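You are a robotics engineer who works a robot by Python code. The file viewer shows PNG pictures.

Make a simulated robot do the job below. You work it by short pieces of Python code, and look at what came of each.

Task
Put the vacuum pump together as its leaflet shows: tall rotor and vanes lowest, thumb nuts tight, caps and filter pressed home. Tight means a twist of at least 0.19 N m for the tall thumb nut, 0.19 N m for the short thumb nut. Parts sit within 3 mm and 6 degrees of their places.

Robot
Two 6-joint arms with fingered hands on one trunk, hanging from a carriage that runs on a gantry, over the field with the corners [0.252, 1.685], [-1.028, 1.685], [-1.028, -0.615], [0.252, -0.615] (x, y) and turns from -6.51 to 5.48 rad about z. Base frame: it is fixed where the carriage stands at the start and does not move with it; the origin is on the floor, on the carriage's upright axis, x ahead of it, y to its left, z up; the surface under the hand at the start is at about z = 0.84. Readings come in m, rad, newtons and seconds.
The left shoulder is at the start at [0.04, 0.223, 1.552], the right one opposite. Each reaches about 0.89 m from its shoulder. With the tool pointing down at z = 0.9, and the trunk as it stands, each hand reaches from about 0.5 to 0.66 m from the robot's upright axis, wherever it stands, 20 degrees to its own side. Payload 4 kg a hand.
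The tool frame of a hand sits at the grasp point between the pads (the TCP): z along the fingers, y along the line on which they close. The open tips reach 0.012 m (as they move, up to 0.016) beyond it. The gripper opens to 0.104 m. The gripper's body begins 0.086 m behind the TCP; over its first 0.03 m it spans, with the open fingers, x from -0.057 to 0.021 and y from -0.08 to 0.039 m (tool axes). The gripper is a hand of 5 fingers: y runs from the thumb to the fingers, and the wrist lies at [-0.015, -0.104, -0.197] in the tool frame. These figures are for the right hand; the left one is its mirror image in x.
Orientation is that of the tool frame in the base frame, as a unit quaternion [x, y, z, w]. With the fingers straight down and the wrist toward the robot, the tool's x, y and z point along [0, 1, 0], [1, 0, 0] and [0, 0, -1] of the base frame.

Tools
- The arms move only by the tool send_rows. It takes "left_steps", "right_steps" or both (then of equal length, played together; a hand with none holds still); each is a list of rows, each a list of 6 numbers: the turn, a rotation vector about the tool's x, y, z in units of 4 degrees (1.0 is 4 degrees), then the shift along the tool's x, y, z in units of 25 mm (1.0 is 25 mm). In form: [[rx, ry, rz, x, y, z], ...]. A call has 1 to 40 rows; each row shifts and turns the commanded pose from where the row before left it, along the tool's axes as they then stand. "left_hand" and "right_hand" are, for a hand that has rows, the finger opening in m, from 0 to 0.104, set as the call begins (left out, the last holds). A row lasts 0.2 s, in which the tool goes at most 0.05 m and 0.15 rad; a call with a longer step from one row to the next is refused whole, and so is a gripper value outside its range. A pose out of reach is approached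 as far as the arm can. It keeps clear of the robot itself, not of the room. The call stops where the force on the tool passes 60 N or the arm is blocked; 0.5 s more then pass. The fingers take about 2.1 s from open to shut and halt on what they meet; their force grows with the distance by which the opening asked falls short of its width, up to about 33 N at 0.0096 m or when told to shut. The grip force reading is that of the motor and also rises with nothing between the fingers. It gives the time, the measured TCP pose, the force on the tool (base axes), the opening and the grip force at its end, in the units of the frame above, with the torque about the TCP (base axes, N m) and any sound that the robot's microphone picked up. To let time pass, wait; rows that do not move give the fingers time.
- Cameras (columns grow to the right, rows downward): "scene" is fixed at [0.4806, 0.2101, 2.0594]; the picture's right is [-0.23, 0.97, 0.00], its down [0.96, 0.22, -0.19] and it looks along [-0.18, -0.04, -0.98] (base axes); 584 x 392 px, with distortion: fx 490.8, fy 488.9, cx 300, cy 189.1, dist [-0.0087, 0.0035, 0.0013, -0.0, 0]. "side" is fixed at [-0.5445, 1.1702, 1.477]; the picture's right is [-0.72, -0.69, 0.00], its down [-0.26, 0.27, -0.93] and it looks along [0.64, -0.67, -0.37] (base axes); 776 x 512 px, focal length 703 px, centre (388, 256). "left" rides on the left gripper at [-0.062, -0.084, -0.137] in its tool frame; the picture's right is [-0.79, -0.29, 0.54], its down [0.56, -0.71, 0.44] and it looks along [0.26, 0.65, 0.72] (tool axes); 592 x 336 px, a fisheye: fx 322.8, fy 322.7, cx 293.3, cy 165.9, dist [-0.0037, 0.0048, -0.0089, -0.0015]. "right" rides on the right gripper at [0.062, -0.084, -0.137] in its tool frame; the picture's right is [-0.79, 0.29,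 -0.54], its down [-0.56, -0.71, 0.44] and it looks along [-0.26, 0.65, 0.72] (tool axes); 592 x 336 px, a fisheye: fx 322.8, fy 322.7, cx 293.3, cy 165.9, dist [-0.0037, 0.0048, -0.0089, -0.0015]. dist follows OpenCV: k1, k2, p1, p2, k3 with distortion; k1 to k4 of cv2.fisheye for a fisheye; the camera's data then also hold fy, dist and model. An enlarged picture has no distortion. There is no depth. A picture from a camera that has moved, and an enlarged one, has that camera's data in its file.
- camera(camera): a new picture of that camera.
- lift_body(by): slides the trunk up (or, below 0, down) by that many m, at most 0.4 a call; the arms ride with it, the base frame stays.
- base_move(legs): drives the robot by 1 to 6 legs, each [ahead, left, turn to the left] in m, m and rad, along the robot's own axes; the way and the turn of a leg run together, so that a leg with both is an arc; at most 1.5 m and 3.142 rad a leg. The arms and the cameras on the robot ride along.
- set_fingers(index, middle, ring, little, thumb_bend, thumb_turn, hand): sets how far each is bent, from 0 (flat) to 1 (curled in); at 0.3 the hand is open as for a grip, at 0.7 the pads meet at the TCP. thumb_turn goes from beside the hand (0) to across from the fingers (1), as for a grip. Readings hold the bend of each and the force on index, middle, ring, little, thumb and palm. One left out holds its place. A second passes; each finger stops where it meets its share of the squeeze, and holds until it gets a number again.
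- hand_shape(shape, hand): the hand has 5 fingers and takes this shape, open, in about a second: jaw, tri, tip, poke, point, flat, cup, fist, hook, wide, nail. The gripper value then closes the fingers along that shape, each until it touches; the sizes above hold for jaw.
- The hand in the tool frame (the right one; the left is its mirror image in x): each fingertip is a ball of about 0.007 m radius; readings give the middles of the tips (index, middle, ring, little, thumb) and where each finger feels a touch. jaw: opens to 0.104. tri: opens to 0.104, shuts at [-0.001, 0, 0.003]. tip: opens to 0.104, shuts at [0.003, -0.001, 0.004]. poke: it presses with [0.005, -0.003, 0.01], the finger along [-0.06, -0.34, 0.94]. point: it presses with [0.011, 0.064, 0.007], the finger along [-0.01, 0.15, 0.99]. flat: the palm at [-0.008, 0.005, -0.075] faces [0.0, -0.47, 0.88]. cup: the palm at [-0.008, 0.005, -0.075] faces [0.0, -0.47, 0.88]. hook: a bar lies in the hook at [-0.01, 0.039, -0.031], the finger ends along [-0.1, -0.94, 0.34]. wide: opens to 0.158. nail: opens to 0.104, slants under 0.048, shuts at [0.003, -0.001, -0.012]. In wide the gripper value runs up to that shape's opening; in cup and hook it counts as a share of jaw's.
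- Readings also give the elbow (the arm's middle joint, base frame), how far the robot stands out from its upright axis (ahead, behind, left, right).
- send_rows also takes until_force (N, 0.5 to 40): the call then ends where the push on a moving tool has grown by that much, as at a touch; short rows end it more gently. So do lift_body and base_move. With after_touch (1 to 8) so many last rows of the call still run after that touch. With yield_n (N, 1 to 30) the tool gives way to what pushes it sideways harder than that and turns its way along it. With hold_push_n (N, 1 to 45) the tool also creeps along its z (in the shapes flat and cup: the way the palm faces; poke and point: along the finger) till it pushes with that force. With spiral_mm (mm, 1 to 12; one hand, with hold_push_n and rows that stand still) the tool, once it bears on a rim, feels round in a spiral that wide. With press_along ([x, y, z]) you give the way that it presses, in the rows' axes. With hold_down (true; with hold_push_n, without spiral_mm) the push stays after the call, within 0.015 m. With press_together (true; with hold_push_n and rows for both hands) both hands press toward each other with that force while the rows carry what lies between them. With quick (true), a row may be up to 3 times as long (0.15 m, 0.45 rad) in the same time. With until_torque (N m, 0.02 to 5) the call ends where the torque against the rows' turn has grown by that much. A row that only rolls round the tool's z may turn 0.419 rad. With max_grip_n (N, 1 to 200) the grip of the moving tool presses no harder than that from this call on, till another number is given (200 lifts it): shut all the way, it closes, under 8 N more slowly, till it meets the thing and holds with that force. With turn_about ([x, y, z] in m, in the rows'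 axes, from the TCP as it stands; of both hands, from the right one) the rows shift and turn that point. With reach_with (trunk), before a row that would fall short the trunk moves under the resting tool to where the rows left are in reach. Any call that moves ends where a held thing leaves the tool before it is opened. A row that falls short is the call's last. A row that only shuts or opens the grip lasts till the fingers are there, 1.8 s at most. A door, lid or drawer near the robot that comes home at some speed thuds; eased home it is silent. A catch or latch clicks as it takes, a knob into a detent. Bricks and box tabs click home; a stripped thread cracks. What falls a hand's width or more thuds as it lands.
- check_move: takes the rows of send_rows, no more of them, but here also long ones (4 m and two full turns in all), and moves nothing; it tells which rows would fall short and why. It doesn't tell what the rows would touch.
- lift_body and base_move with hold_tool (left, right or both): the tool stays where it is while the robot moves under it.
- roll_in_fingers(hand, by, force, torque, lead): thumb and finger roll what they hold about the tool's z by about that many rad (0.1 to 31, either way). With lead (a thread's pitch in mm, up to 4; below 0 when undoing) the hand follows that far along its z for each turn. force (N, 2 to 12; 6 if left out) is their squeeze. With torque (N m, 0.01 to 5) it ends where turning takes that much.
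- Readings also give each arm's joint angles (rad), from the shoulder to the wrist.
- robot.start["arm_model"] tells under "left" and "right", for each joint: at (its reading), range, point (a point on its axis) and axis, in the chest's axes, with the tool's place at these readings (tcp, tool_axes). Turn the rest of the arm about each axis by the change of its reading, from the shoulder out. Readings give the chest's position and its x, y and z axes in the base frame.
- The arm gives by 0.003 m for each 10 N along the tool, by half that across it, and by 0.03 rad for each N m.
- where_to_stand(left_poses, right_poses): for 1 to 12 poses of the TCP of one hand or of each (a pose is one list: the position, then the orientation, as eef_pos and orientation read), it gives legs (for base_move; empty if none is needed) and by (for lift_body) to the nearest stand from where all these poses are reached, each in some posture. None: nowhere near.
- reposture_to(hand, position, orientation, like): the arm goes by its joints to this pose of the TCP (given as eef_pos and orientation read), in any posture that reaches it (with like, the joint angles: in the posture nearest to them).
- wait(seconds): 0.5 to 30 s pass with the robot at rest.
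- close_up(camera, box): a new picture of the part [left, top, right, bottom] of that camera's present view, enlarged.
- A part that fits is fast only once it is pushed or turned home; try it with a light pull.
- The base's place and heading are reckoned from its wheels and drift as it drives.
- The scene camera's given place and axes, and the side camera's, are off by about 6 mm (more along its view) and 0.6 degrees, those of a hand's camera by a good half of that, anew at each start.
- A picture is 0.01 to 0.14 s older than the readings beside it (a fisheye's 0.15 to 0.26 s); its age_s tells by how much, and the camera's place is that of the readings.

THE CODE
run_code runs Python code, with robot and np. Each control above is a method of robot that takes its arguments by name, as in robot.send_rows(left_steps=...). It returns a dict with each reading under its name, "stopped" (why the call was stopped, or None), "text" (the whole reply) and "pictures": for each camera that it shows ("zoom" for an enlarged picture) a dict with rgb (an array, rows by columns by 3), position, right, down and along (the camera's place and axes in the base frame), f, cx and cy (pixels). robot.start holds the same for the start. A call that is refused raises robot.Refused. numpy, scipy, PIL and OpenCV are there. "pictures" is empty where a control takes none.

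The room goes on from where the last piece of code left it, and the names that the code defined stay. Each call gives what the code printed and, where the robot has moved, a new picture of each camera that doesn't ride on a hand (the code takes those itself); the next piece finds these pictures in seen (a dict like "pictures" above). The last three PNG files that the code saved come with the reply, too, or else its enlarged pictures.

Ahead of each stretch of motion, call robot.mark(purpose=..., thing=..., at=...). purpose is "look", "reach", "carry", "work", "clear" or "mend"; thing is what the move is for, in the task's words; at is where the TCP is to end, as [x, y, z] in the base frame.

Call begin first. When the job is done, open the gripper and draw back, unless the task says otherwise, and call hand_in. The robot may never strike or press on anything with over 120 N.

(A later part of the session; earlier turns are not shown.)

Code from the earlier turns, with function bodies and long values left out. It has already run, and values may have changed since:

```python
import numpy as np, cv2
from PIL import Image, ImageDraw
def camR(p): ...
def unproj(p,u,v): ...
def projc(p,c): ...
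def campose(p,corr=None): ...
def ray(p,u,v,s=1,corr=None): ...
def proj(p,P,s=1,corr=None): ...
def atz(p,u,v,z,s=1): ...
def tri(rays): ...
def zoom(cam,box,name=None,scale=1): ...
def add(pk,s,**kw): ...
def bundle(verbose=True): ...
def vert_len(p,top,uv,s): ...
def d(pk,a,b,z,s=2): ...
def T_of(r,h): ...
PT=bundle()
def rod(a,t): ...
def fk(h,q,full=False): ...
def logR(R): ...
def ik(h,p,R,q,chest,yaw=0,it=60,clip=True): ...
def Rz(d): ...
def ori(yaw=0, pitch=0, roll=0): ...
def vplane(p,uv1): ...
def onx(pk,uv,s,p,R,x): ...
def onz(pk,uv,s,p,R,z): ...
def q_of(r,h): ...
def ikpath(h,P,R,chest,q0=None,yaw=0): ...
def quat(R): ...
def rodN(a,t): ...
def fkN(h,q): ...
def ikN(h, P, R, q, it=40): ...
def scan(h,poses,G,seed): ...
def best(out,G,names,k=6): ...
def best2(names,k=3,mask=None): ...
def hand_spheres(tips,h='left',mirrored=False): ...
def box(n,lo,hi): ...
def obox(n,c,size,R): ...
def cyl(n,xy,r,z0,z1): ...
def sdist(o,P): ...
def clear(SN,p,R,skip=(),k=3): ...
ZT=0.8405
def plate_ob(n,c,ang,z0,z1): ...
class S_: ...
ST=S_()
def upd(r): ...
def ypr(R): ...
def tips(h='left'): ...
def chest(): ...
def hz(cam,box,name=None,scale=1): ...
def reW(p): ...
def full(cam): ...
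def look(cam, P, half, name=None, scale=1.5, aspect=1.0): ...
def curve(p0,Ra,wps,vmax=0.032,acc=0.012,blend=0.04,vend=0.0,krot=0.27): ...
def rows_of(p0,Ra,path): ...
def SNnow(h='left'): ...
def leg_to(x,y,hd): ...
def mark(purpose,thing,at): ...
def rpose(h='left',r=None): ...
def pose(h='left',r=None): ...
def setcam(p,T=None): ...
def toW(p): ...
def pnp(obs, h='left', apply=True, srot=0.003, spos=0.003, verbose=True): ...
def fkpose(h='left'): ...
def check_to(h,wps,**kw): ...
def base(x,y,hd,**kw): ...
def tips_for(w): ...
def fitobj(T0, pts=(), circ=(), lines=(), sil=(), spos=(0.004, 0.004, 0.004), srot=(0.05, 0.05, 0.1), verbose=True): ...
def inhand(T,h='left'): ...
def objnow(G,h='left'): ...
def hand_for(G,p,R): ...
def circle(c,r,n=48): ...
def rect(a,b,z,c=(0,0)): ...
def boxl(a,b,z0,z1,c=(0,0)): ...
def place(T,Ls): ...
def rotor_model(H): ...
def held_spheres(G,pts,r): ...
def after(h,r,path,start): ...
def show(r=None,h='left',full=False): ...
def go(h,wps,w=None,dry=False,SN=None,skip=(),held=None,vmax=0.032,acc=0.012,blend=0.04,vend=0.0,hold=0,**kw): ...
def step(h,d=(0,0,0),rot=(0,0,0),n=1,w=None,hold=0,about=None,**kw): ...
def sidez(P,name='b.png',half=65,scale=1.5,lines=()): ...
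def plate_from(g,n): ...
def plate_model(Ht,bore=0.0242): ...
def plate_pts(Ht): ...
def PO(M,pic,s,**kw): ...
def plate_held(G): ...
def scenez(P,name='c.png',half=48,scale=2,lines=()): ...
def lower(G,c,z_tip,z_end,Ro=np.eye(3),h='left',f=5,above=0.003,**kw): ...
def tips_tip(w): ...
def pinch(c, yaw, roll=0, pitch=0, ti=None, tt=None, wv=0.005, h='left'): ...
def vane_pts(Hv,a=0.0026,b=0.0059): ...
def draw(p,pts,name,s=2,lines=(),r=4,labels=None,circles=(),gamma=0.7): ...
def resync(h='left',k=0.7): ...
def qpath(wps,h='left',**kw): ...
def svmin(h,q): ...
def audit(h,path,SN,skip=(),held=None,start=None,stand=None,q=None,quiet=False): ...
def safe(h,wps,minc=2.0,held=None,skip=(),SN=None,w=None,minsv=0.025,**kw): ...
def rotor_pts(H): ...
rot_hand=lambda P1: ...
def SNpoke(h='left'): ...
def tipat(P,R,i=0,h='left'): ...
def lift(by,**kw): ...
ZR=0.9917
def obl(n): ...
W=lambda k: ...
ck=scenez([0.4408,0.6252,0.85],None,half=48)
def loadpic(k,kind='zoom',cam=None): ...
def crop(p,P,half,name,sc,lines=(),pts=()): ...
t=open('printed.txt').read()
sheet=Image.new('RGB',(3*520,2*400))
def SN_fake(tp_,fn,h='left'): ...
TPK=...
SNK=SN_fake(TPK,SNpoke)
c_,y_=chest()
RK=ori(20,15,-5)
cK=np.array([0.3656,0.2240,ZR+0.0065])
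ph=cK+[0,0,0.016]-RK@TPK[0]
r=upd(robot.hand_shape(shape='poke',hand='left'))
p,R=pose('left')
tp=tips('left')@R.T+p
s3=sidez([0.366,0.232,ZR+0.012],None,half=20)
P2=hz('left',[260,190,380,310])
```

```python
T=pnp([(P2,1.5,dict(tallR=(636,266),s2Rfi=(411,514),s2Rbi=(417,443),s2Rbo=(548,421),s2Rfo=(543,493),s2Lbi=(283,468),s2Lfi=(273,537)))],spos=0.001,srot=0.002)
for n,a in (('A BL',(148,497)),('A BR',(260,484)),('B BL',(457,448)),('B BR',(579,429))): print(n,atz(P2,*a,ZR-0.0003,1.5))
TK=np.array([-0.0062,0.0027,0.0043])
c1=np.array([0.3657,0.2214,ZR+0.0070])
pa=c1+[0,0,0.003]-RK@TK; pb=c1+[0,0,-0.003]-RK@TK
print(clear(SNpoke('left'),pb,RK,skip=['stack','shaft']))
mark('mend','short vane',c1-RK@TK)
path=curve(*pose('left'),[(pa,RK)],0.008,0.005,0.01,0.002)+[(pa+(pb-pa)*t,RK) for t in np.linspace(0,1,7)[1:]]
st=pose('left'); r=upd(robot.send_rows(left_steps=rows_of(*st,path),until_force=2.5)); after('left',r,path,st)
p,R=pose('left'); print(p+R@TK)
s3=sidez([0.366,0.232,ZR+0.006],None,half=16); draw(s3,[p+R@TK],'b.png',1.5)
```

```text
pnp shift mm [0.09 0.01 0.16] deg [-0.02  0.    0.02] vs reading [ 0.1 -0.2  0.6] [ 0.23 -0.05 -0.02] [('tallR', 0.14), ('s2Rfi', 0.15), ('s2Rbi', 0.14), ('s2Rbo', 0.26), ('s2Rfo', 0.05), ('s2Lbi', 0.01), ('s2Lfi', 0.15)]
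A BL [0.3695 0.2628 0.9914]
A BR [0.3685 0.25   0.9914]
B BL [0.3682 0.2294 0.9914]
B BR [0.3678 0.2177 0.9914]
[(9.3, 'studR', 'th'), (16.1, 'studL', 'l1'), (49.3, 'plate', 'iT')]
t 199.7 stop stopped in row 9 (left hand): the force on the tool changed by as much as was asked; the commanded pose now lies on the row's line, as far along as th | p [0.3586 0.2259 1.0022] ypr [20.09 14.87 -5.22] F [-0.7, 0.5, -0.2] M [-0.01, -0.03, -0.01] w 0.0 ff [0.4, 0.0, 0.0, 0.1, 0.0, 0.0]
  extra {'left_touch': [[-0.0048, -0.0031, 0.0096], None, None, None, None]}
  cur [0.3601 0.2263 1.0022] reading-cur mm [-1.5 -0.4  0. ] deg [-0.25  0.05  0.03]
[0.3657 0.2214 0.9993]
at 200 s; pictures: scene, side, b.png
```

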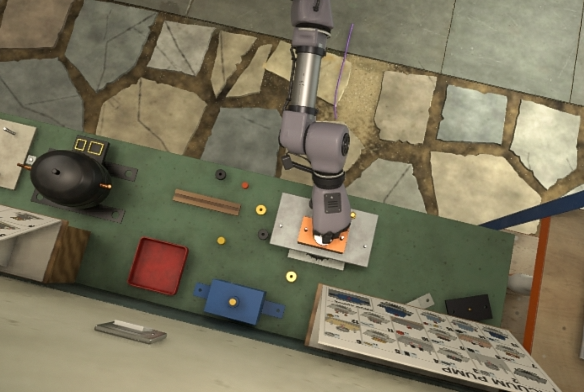

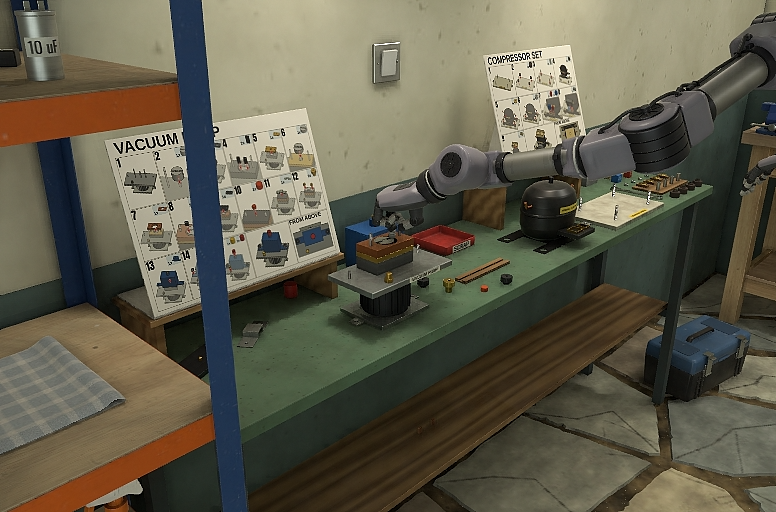

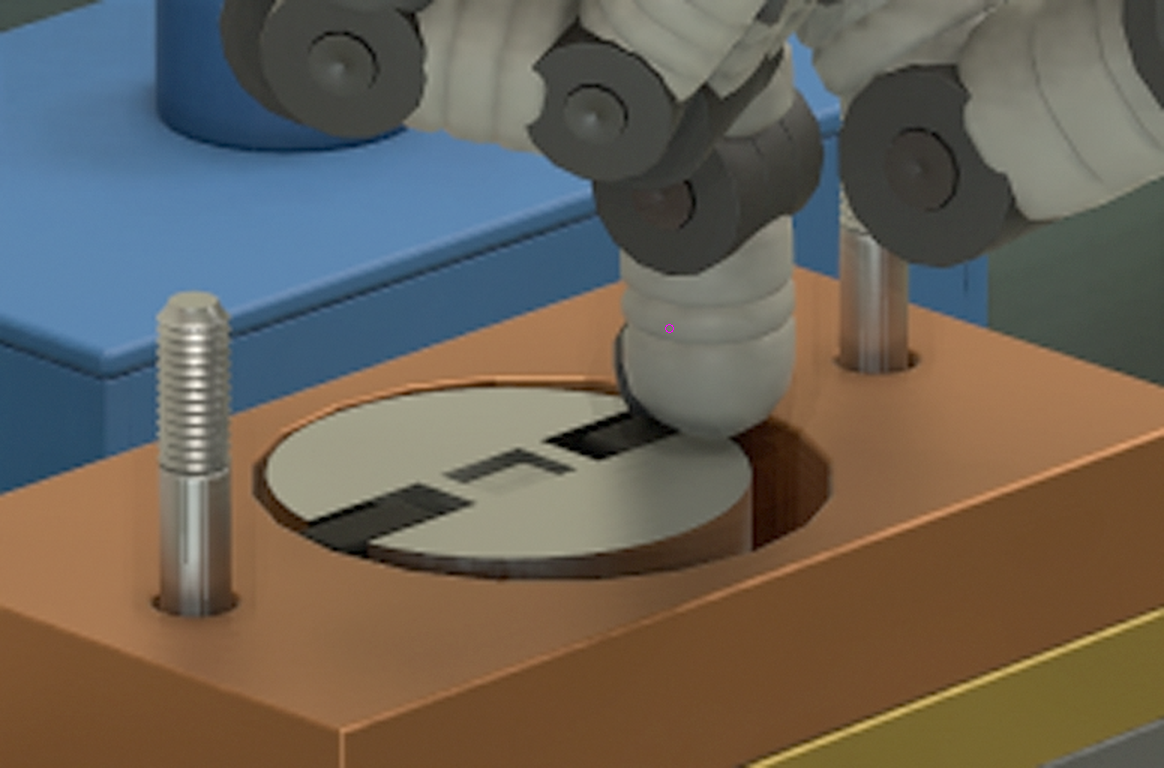

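```python
print(tips('left')[0])
P2=hz('left',[260,190,380,310]); draw(P2,[PT['tallR'],PT['oBR2'],PT['oFR2']],'a.png',1.5)
o,d_=ray(s3,710,350,1.5); 
for z in (ZR+0.0065,ZR+0.007,ZR+0.0075): print(o+d_*(z-o[2])/d_[2])
p,R=rpose('left'); print(p+R@tips('left')[0])
```

```text
[-0.0051 -0.0021  0.0017]
[0.3618 0.2206 0.9982]
[0.3609 0.2216 0.9987]
[0.36   0.2225 0.9992]
[0.3588 0.2204 1.0005]
at 200 s; pictures: a.png
```

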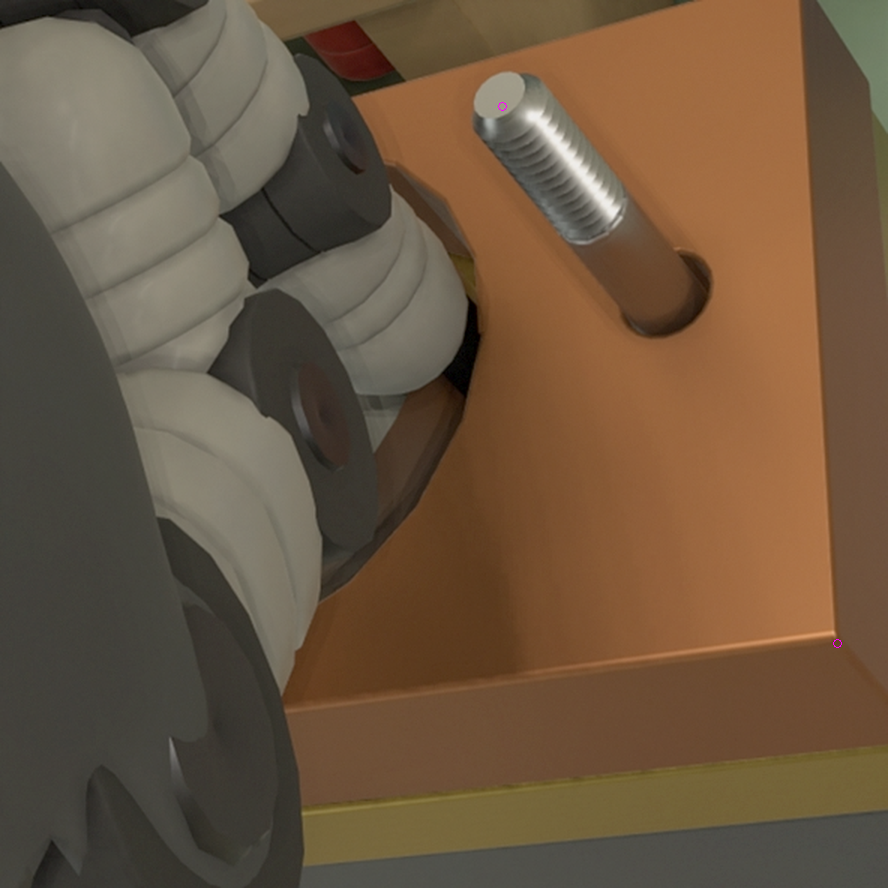

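```python
T=pnp([(P2,1.5,dict(tallR=(499,95),oFR2=(835,632)))],spos=0.001,srot=0.002)
cf,e=tri([ray(s3,710,350,1.5),ray(P2,390,315,1.5)]); print(cf,e)
p,R=pose('left'); TK=R.T@(cf-p); print(TK)
dxy=np.r_[c1[:2]-cf[:2],0]
st=pose('left'); path=[(p+[0,0,0.0015]+0.3*dxy,R),(p+[0,0,0.0015]+dxy,R)]+[(p+dxy+[0,0,0.0015-0.0008*k],R) for k in range(1,7)]
r=upd(robot.send_rows(left_steps=rows_of(*st,path),until_force=3)); after('left',r,path,st)
print(tips('left')[0])
p,R=pose('left'); print(p+R@TK)
s3=sidez([0.366,0.232,ZR+0.006],None,half=16); draw(s3,[p+R@TK],'b.png',1.5)
```

```text
pnp shift mm [-0.5   0.05 -0.55] deg [ 0.01 -0.   -0.01] vs reading [ 1.   0.5 -0.5] [ 0.25 -0.05 -0.04] [('tallR', 0.09), ('oFR2', 0.05)]
[0.362  0.2203 0.998 ] [np.float64(0.11), np.float64(0.11)]
[-0.0062 -0.0008  0.0041]
t 201.4 stop stopped in row 6 (left hand): the force on the tool changed by as much as was asked; the commanded pose now lies on the row's line, as far along as th | p [0.3635 0.2273 1.0011] ypr [20.09 14.96 -5.16] F [0.5, 0.0, 0.7] M [0.03, 0.02, 0.01] w 0.0 ff [0.1, 0.0, 0.0, 0.0, 0.0, 0.0]
  cur [0.3633 0.2275 1.0011] reading-cur mm [ 0.2 -0.2  0. ] deg [-0.16 -0.01  0.05]
[-0.0051 -0.0021  0.0017]
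[0.3657 0.2214 0.9975]
at 202 s; pictures: scene, side, b.png
```

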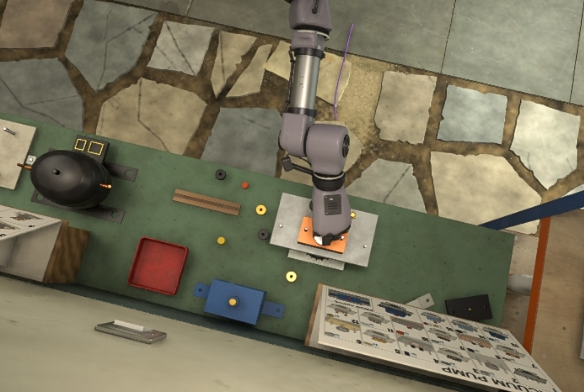

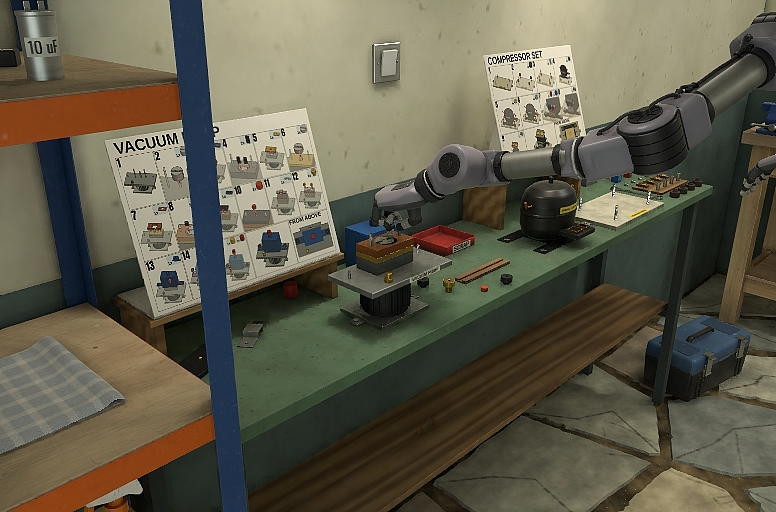

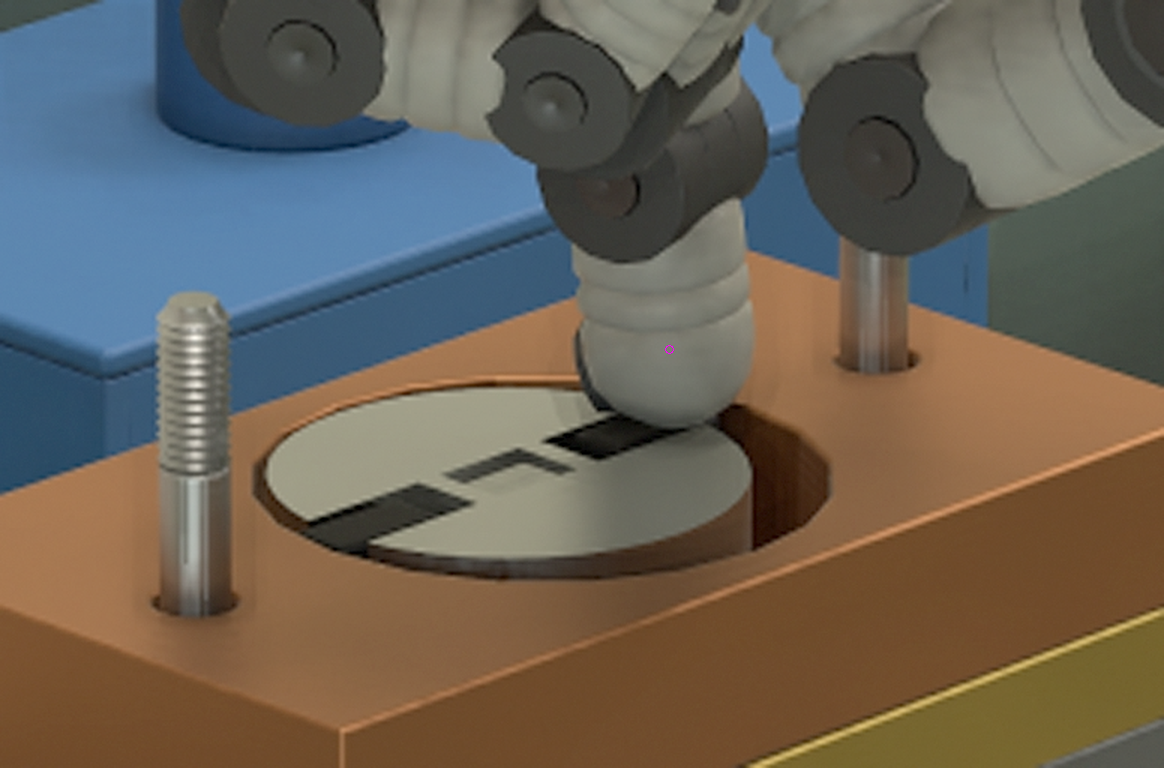

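```python
p,R=pose('left'); st=(p,R)
path=[(p+[0,0,-0.0008],R)]+[(p+[0,0.0008*k,-0.0008],R) for k in range(1,5)]
mark('mend','short vane',path[-1][0])
r=upd(robot.send_rows(left_steps=rows_of(*st,path)+[[0.]*6]*2)); after('left',r,path,st)
s3=sidez([0.366,0.232,ZR+0.006],None,half=16); draw(s3,[],'b.png',1.5)
P2=hz('left',[260,190,380,310]); draw(P2,[PT['tallR'],PT['oBR2'],PT['oFR2']],'a.png',1.5)
```

```text
t 203.1 stop  | p [0.3649 0.2304 1.0004] ypr [20.16 14.85 -5.23] F [0.3, -0.2, 2.5] M [-0.05, 0.02, -0.03] w 0.0 ff [2.6, 0.0, 0.0, 0.0, 0.0, 0.0]
  extra {'left_mean force': [0.34, -1.16, 2.37], 'left_touch': [[-0.0018, 0.003, 0.01], None, None, None, None]}
  cur [0.3633 0.2307 1.0003] reading-cur mm [ 1.6 -0.3  0.1] deg [-0.26  0.06  0.11]
at 203 s; pictures: scene, side, b.png, a.png
```

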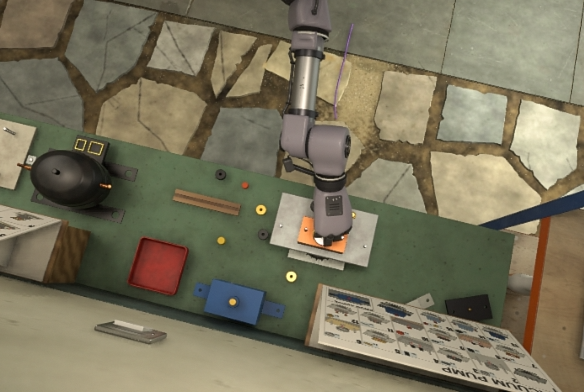

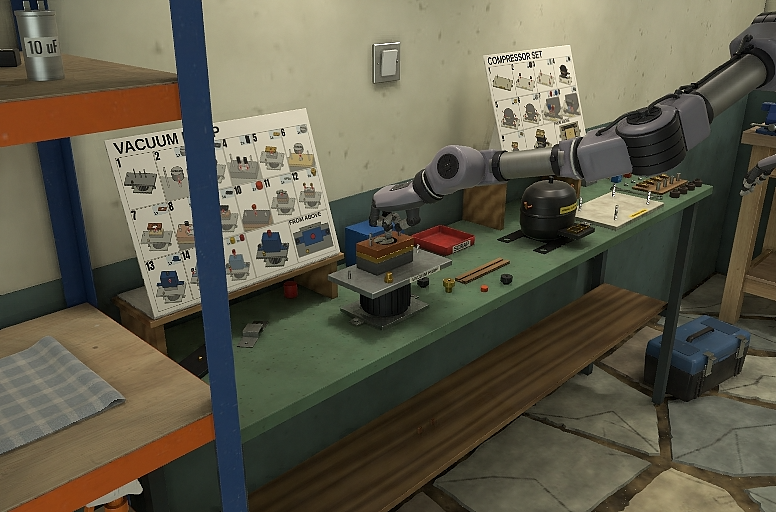

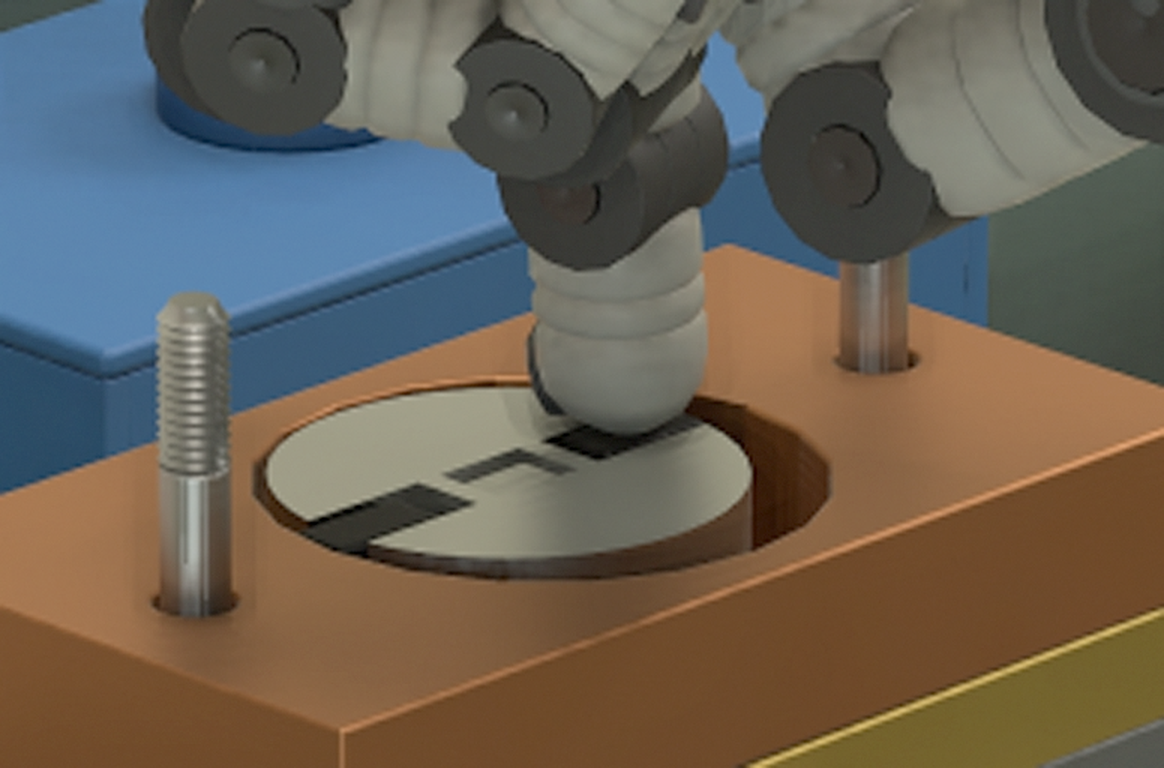

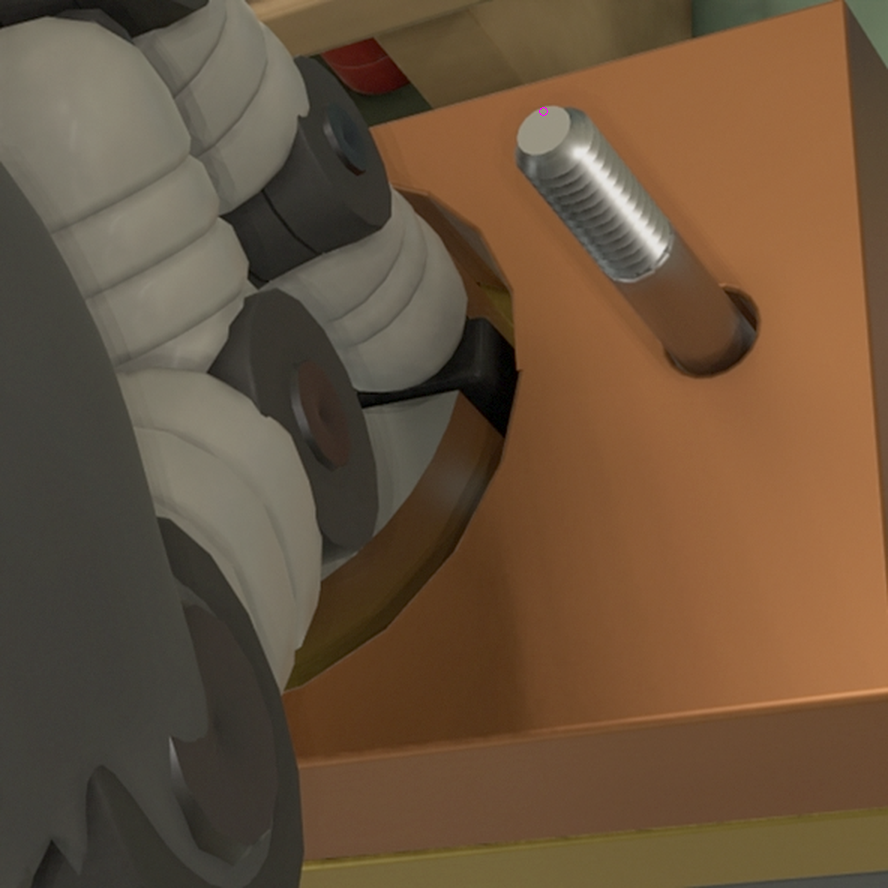

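```python
p,R=pose('left'); st=(p,R)
path=[(p+[-0.0004*k,0.0008*k,-0.0002],R) for k in range(1,3)]
e=path[-1][0]; path+=[(e,R)]
# finger centre now, from the pictures
cf=np.array([0.3672,0.2246,0.9978]); TK=R.T@(cf-p)
cA_=np.array([0.3660,0.2580,0.9978]); pa=cA_+[0,0,0.0035]-R@TK
path+=[(e+[0,0,0.004],R),(e+[0,0.004,0.007],R),(0.5*(e+pa)+[0,0,0.005],R),(pa+[0,-0.004,0.003],R),(pa,R)]
print(clear(SNpoke('left'),pa-[0,0,0.004],R,skip=['stack','shaft']))
mark('mend','short vane',pa)
r=upd(robot.send_rows(left_steps=rows_of(*st,path)+[[0.]*6]*2)); after('left',r,path,st)
s3=sidez([0.366,0.240,ZR+0.006],None,half=16); draw(s3,[pa+R@TK],'b.png',1.5)
P2=hz('left',[280,190,400,310]); draw(P2,[PT['tallR'],PT['s2Rfi'],PT['s2Rbo'],pa+R@TK],'a.png',1.5)
```

```text
[(7.3, 'studL', 'm1'), (38.9, 'studR', 'th'), (50.9, 'plate', 'iT')]
t 205.2 stop  | p [0.3619 0.263  1.0038] ypr [19.97 14.89 -5.04] F [-0.2, -0.1, -0.6] M [0.01, 0.0, -0.01] w 0.0 ff [0.0, 0.1, 0.1, 0.0, 0.0, 0.0]
  extra {'left_mean force': [-0.01, -0.3, 0.44]}
  cur [0.3621 0.2641 1.0038] reading-cur mm [-0.2 -1.1  0. ] deg [-0.08  0.09 -0.03]
at 205 s; pictures: scene, side, b.png, a.png
```

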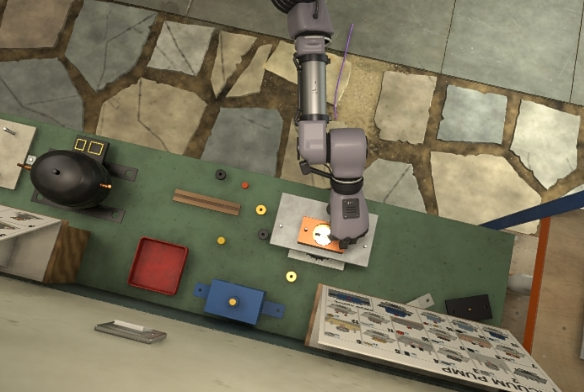

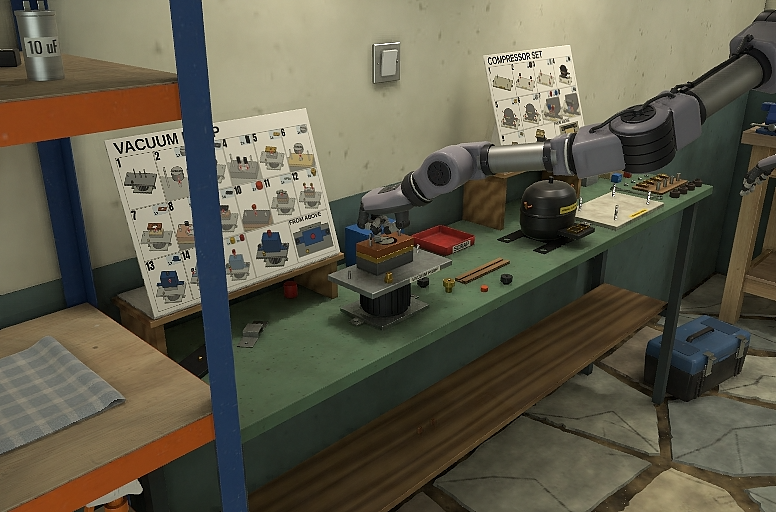

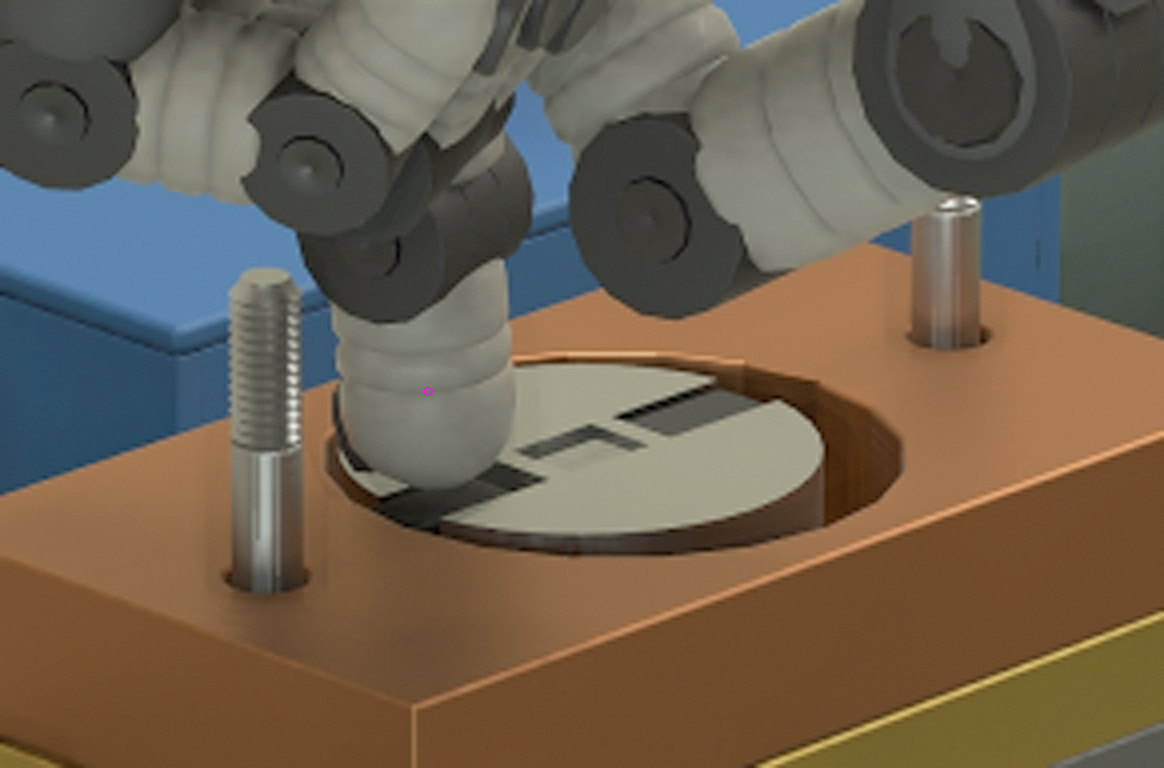

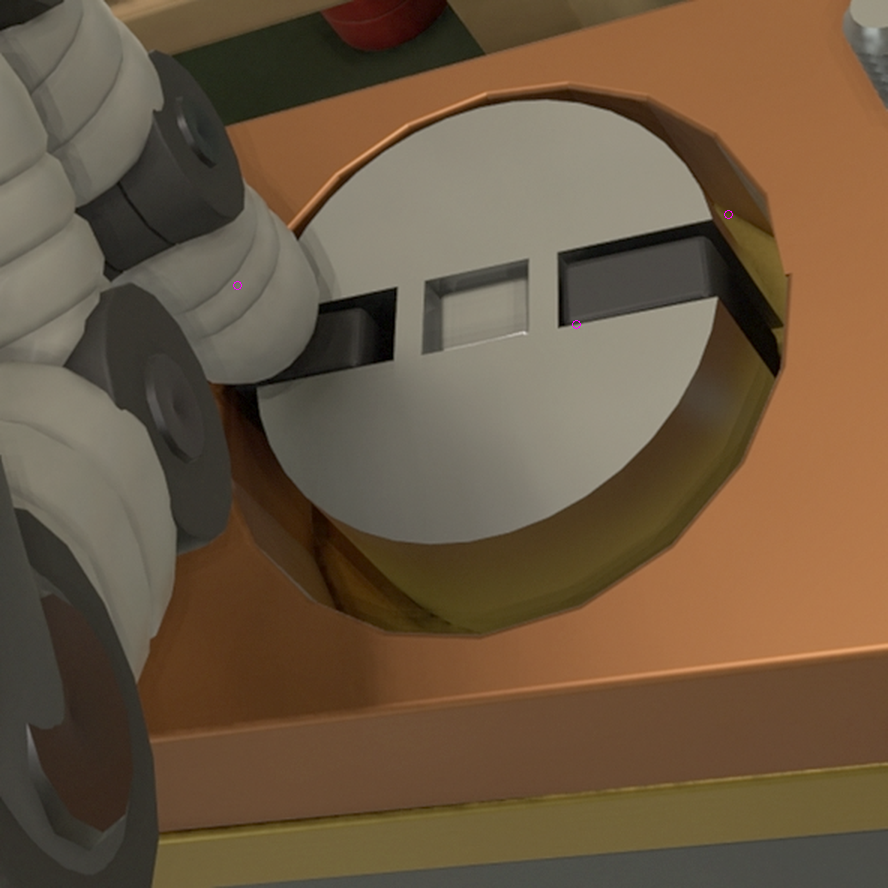

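```python
T=pnp([(P2,1.5,dict(s2Rfi=(558,327),s2Rbi=(558,252),s2Rbo=(712,219),s2Rfo=(718,296),s2Lbi=(398,287),s2Lfi=(393,360)))],spos=0.0015,srot=0.002)
cf,e=tri([ray(s3,428,403,1.5),ray(P2,240,306,1.5)]); print(cf,e)
p,R=pose('left'); TK=R.T@(cf-p); print(TK)
c2=np.array([0.3660,0.2580,0.9970]); pb=c2-R@TK; st=(p,R)
path=[(0.5*(p+pb)+[0,0,0.0003],R),(pb+[0,0,0.0006],R),(pb,R)]+[(pb+[0,-0.0009*k,0],R) for k in range(1,5)]
mark('mend','short vane',path[-1][0])
r=upd(robot.send_rows(left_steps=rows_of(*st,path)+[[0.]*6]*2,until_force=10)); after('left',r,path,st)
s3=sidez([0.366,0.240,ZR+0.006],None,half=16); draw(s3,[],'b.png',1.5)
P2=hz('left',[280,190,400,310]); draw(P2,[],'a.png',1.5)
```

```text
pnp shift mm [ 0.02 -1.29 -0.14] deg [-0.   -0.    0.01] vs reading [ 0.3 -0.2 -0.1] [ 0.08 -0.09  0.04] [('s2Rfi', 0.14), ('s2Rbi', 0.03), ('s2Rbo', 0.1), ('s2Rfo', 0.01), ('s2Lbi', 0.08), ('s2Lfi', 0.06)]
[0.3658 0.2577 0.9998] [np.float64(0.63), np.float64(0.63)]
[-0.0057  0.0006  0.0047]
t 207.2 stop  | p [0.3622 0.2615 1.0019] ypr [20.23 14.89 -5.08] F [0.6, -0.5, 0.4] M [0.01, 0.03, 0.0] w 0.0 ff [0.6, 0.0, 0.1, 0.0, 0.0, 0.2]
  extra {'left_mean force': [0.41, -0.52, 0.96], 'left_touch': [[-0.0026, 0.0035, 0.0106], None, None, None, None]}
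  cur [0.3624 0.2595 1.0009] reading-cur mm [-0.2  2.   1. ] deg [-0.11  0.08  0.21]
at 207 s; pictures: scene, side, b.png, a.png
```

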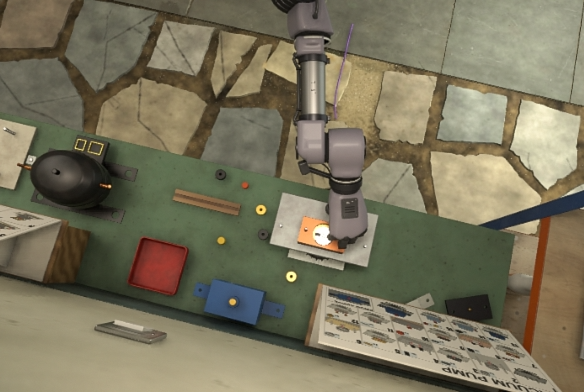

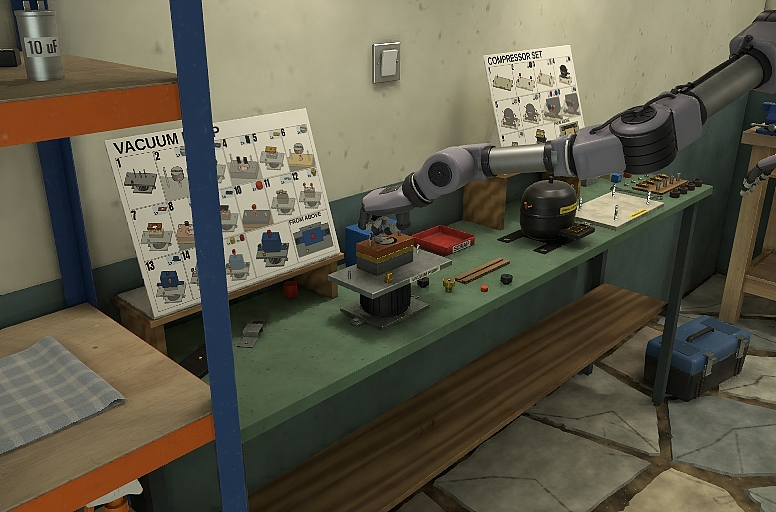

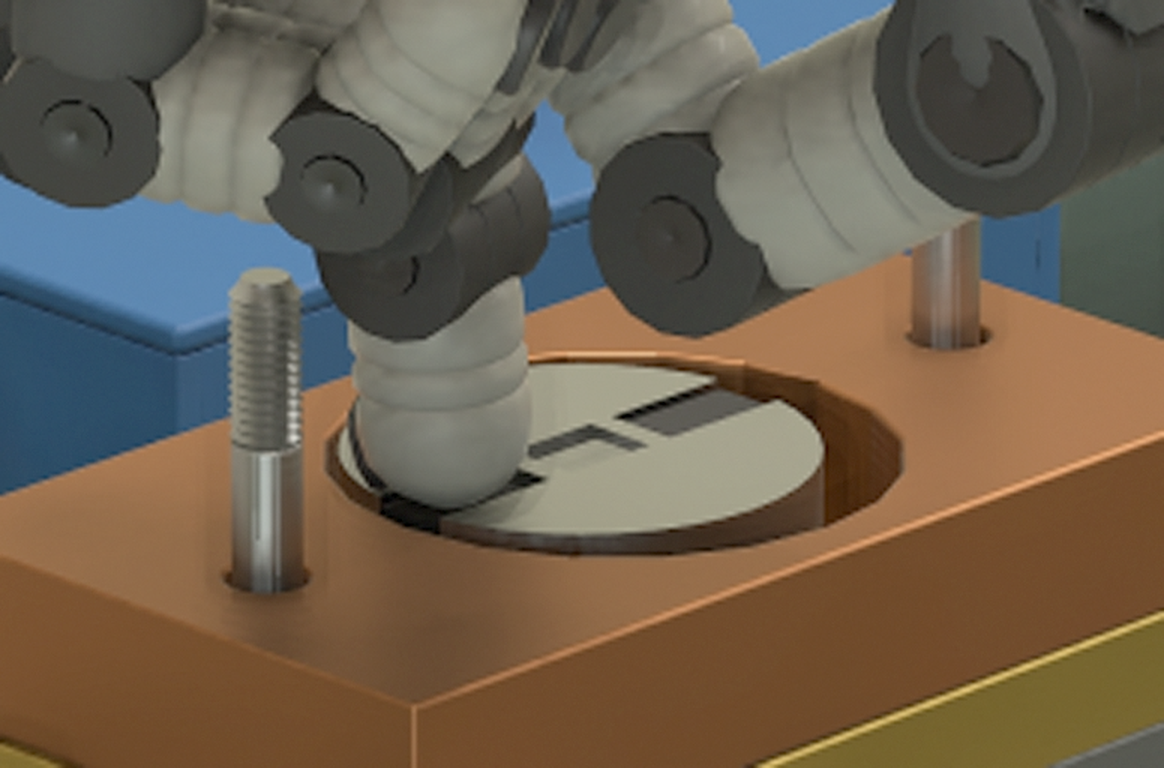

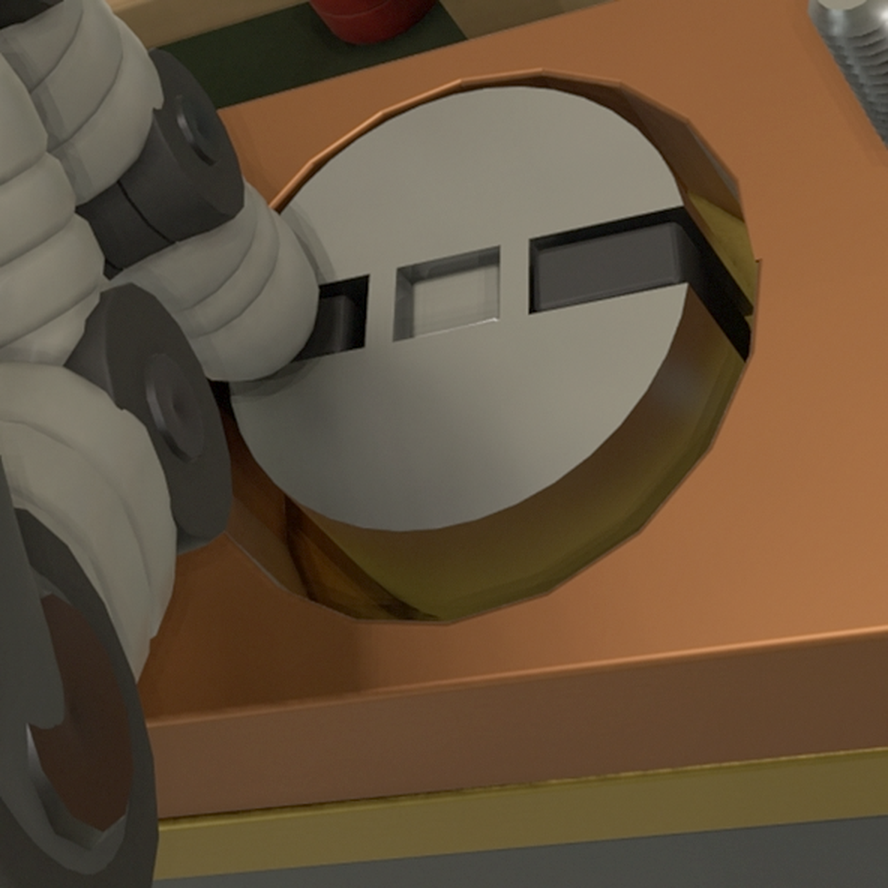

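```python
p,R=pose('left'); st=(p,R)
path=[(p+[0,0,-0.0006],R)]+[(p+[0,-0.0008*k,-0.0006],R) for k in range(1,4)]
mark('mend','short vane',path[-1][0])
r=upd(robot.send_rows(left_steps=rows_of(*st,path)+[[0.]*6]*2)); after('left',r,path,st)
s3=sidez([0.366,0.240,ZR+0.006],None,half=16); draw(s3,[],'b.png',1.5)
P2=hz('left',[280,190,400,310]); draw(P2,[],'a.png',1.5)
```

```text
t 208.5 stop  | p [0.3636 0.2588 1.0023] ypr [20.23 14.89 -5.08] F [-0.7, 0.2, 3.6] M [0.0, 0.0, -0.03] w 0.0 ff [2.5, 0.0, 0.0, 0.0, 0.0, 0.0]
  extra {'left_mean force': [-0.16, 1.15, 2.25], 'left_touch': [[-0.0047, 0.0016, 0.0094], None, None, None, None]}
  cur [0.3624 0.2571 1.0003] reading-cur mm [1.2 1.7 2. ] deg [-0.11  0.08  0.21]
at 209 s; pictures: scene, side, b.png, a.png
```

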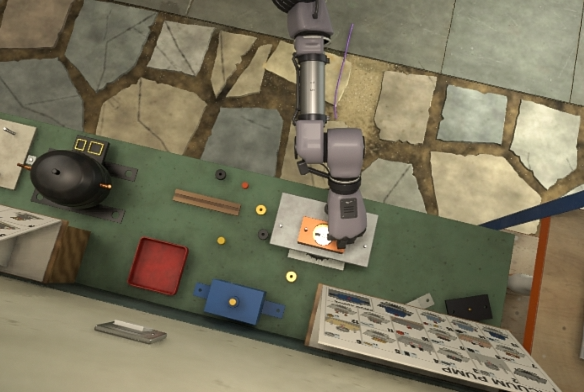

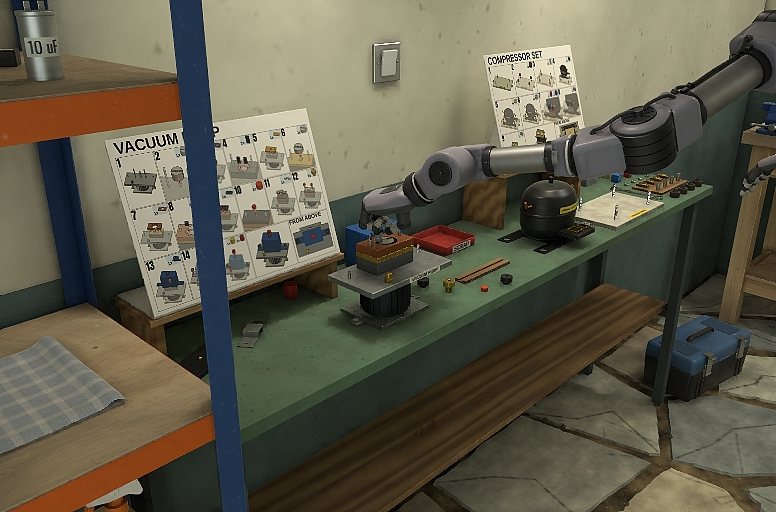

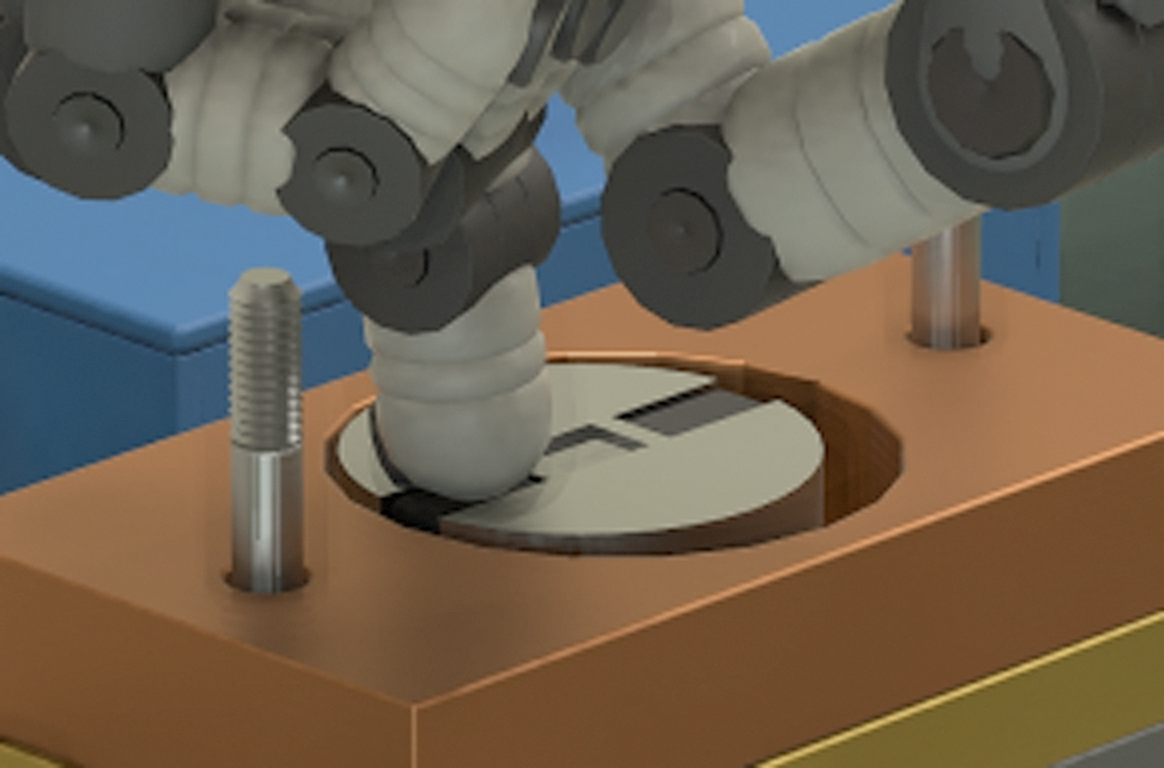

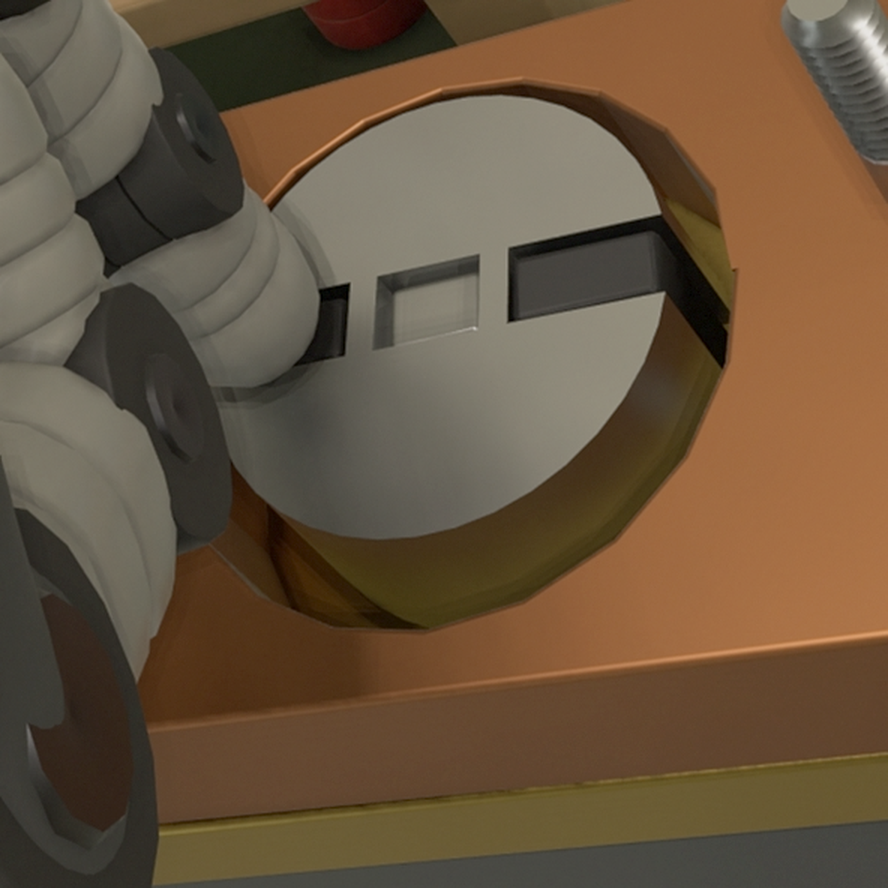

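```python
M=plate_pts(0.010)
Tk=fitobj((np.array([0.4408,0.6252,ZT]),Rz(21.7)),pts=PO(M,ck,2,FR=(302,284),FL=(812,210),BL=(873,503),hR=(388,422),hL=(784,364),FRb=(289,282)),spos=(0.003,0.003,0.0003),srot=(0.002,0.002,0.05))
TPK=tips('left').copy(); SNK=SNpoke('left'); TK=np.array([-0.0057,0.0,0.0043])
for yw in (0,20,40):
  for pi_ in (20,28,35,42):
    R=ori(yw,pi_,0); c=Tk[0]+[0.0115,0.003,0.0165]; p=c-R@TK
    c2=np.array([0.4676,0.4937,0.8545+0.0065]); p2=c2-R@TK
    print(yw,pi_,clear(SNK,p,R,skip=['black'],k=2),clear(SNK,p+[0,0,0.012],R,skip=['black'],k=1),'| brk',clear(SNK,p2,R,skip=['brk'],k=2))
cb=scenez([0.46,0.50,0.85],None,half=40); draw(cb,[],'c.png',2)
sb=sidez([0.4676,0.4937,0.85],None,half=40); draw(sb,[],'b.png',1.5)
```

```text
fit p [0.4409 0.6253 0.8405] rot deg [-0.    0.   21.61] sd [0.09 0.14 0.3 ] [0.11 0.11 0.09] res [0.1 0.1 0.1 0.1 0.1 0.3]
0 20 [(-6.7, 'shelf', 'm0'), (0.5, 'leaflet', 'm0')] [(-10.4, 'shelf', 'm0')] | brk [(-14.5, 'shelf', 'm0'), (-11.5, 'leaflet', 'm0')]
0 28 [(3.1, 'shelf', 'm0'), (9.6, 'table', 'iT')] [(-2.2, 'shelf', 'm0')] | brk [(-12.0, 'shelf', 'm0'), (-4.3, 'leaflet', 'm0')]
0 35 [(8.5, 'shelf', 'm0'), (9.4, 'table', 'iT')] [(2.3, 'shelf', 'm1')] | brk [(-4.0, 'shelf', 'm0'), (5.2, 'leaflet', 'm0')]
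0 42 [(9.3, 'table', 'iT'), (15.2, 'shelf', 'm0')] [(7.0, 'shelf', 'm1')] | brk [(0.2, 'shelf', 'm0'), (12.5, 'leaflet', 'm0')]
20 20 [(-1.3, 'shelf', 'm0'), (3.8, 'leaflet', 'i0')] [(-4.8, 'shelf', 'm0')] | brk [(-14.5, 'shelf', 'm0'), (-10.1, 'leaflet', 'i0')]
20 28 [(6.9, 'shelf', 'm0'), (9.6, 'table', 'iT')] [(2.7, 'shelf', 'm1')] | brk [(-7.2, 'shelf', 'm0'), (0.1, 'leaflet', 'm0')]
20 35 [(9.4, 'table', 'iT'), (12.6, 'shelf', 'm0')] [(6.4, 'shelf', 'm1')] | brk [(-2.0, 'shelf', 'm0'), (5.6, 'plate', 'cam')]
20 42 [(9.3, 'table', 'iT'), (18.4, 'shelf', 'm1')] [(11.5, 'shelf', 'm1')] | brk [(3.8, 'shelf', 'm0'), (8.0, 'plate', 'cam')]
40 20 [(0.5, 'shelf', 'i0'), (1.7, 'leaflet', 'i0')] [(1.4, 'shelf', 'i0')] | brk [(-13.7, 'shelf', 'i0'), (-12.2, 'leaflet', 'i0')]
40 28 [(8.6, 'shelf', 'i0'), (9.6, 'table', 'iT')] [(7.5, 'shelf', 'm1')] | brk [(-9.2, 'plate', 'cam'), (-6.6, 'shelf', 'i0')]
40 35 [(9.4, 'table', 'iT'), (15.6, 'shelf', 'i0')] [(11.1, 'shelf', 'm1')] | brk [(-25.3, 'plate', 'cam'), (-3.8, 'sstudL', 'cam')]
40 42 [(9.3, 'table', 'iT'), (21.5, 'shelf', 'm1')] [(15.4, 'shelf', 'm1')] | brk [(-38.8, 'plate', 'wr'), (6.2, 'shelf', 'm0')]
at 209 s; pictures: c.png, b.png
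```

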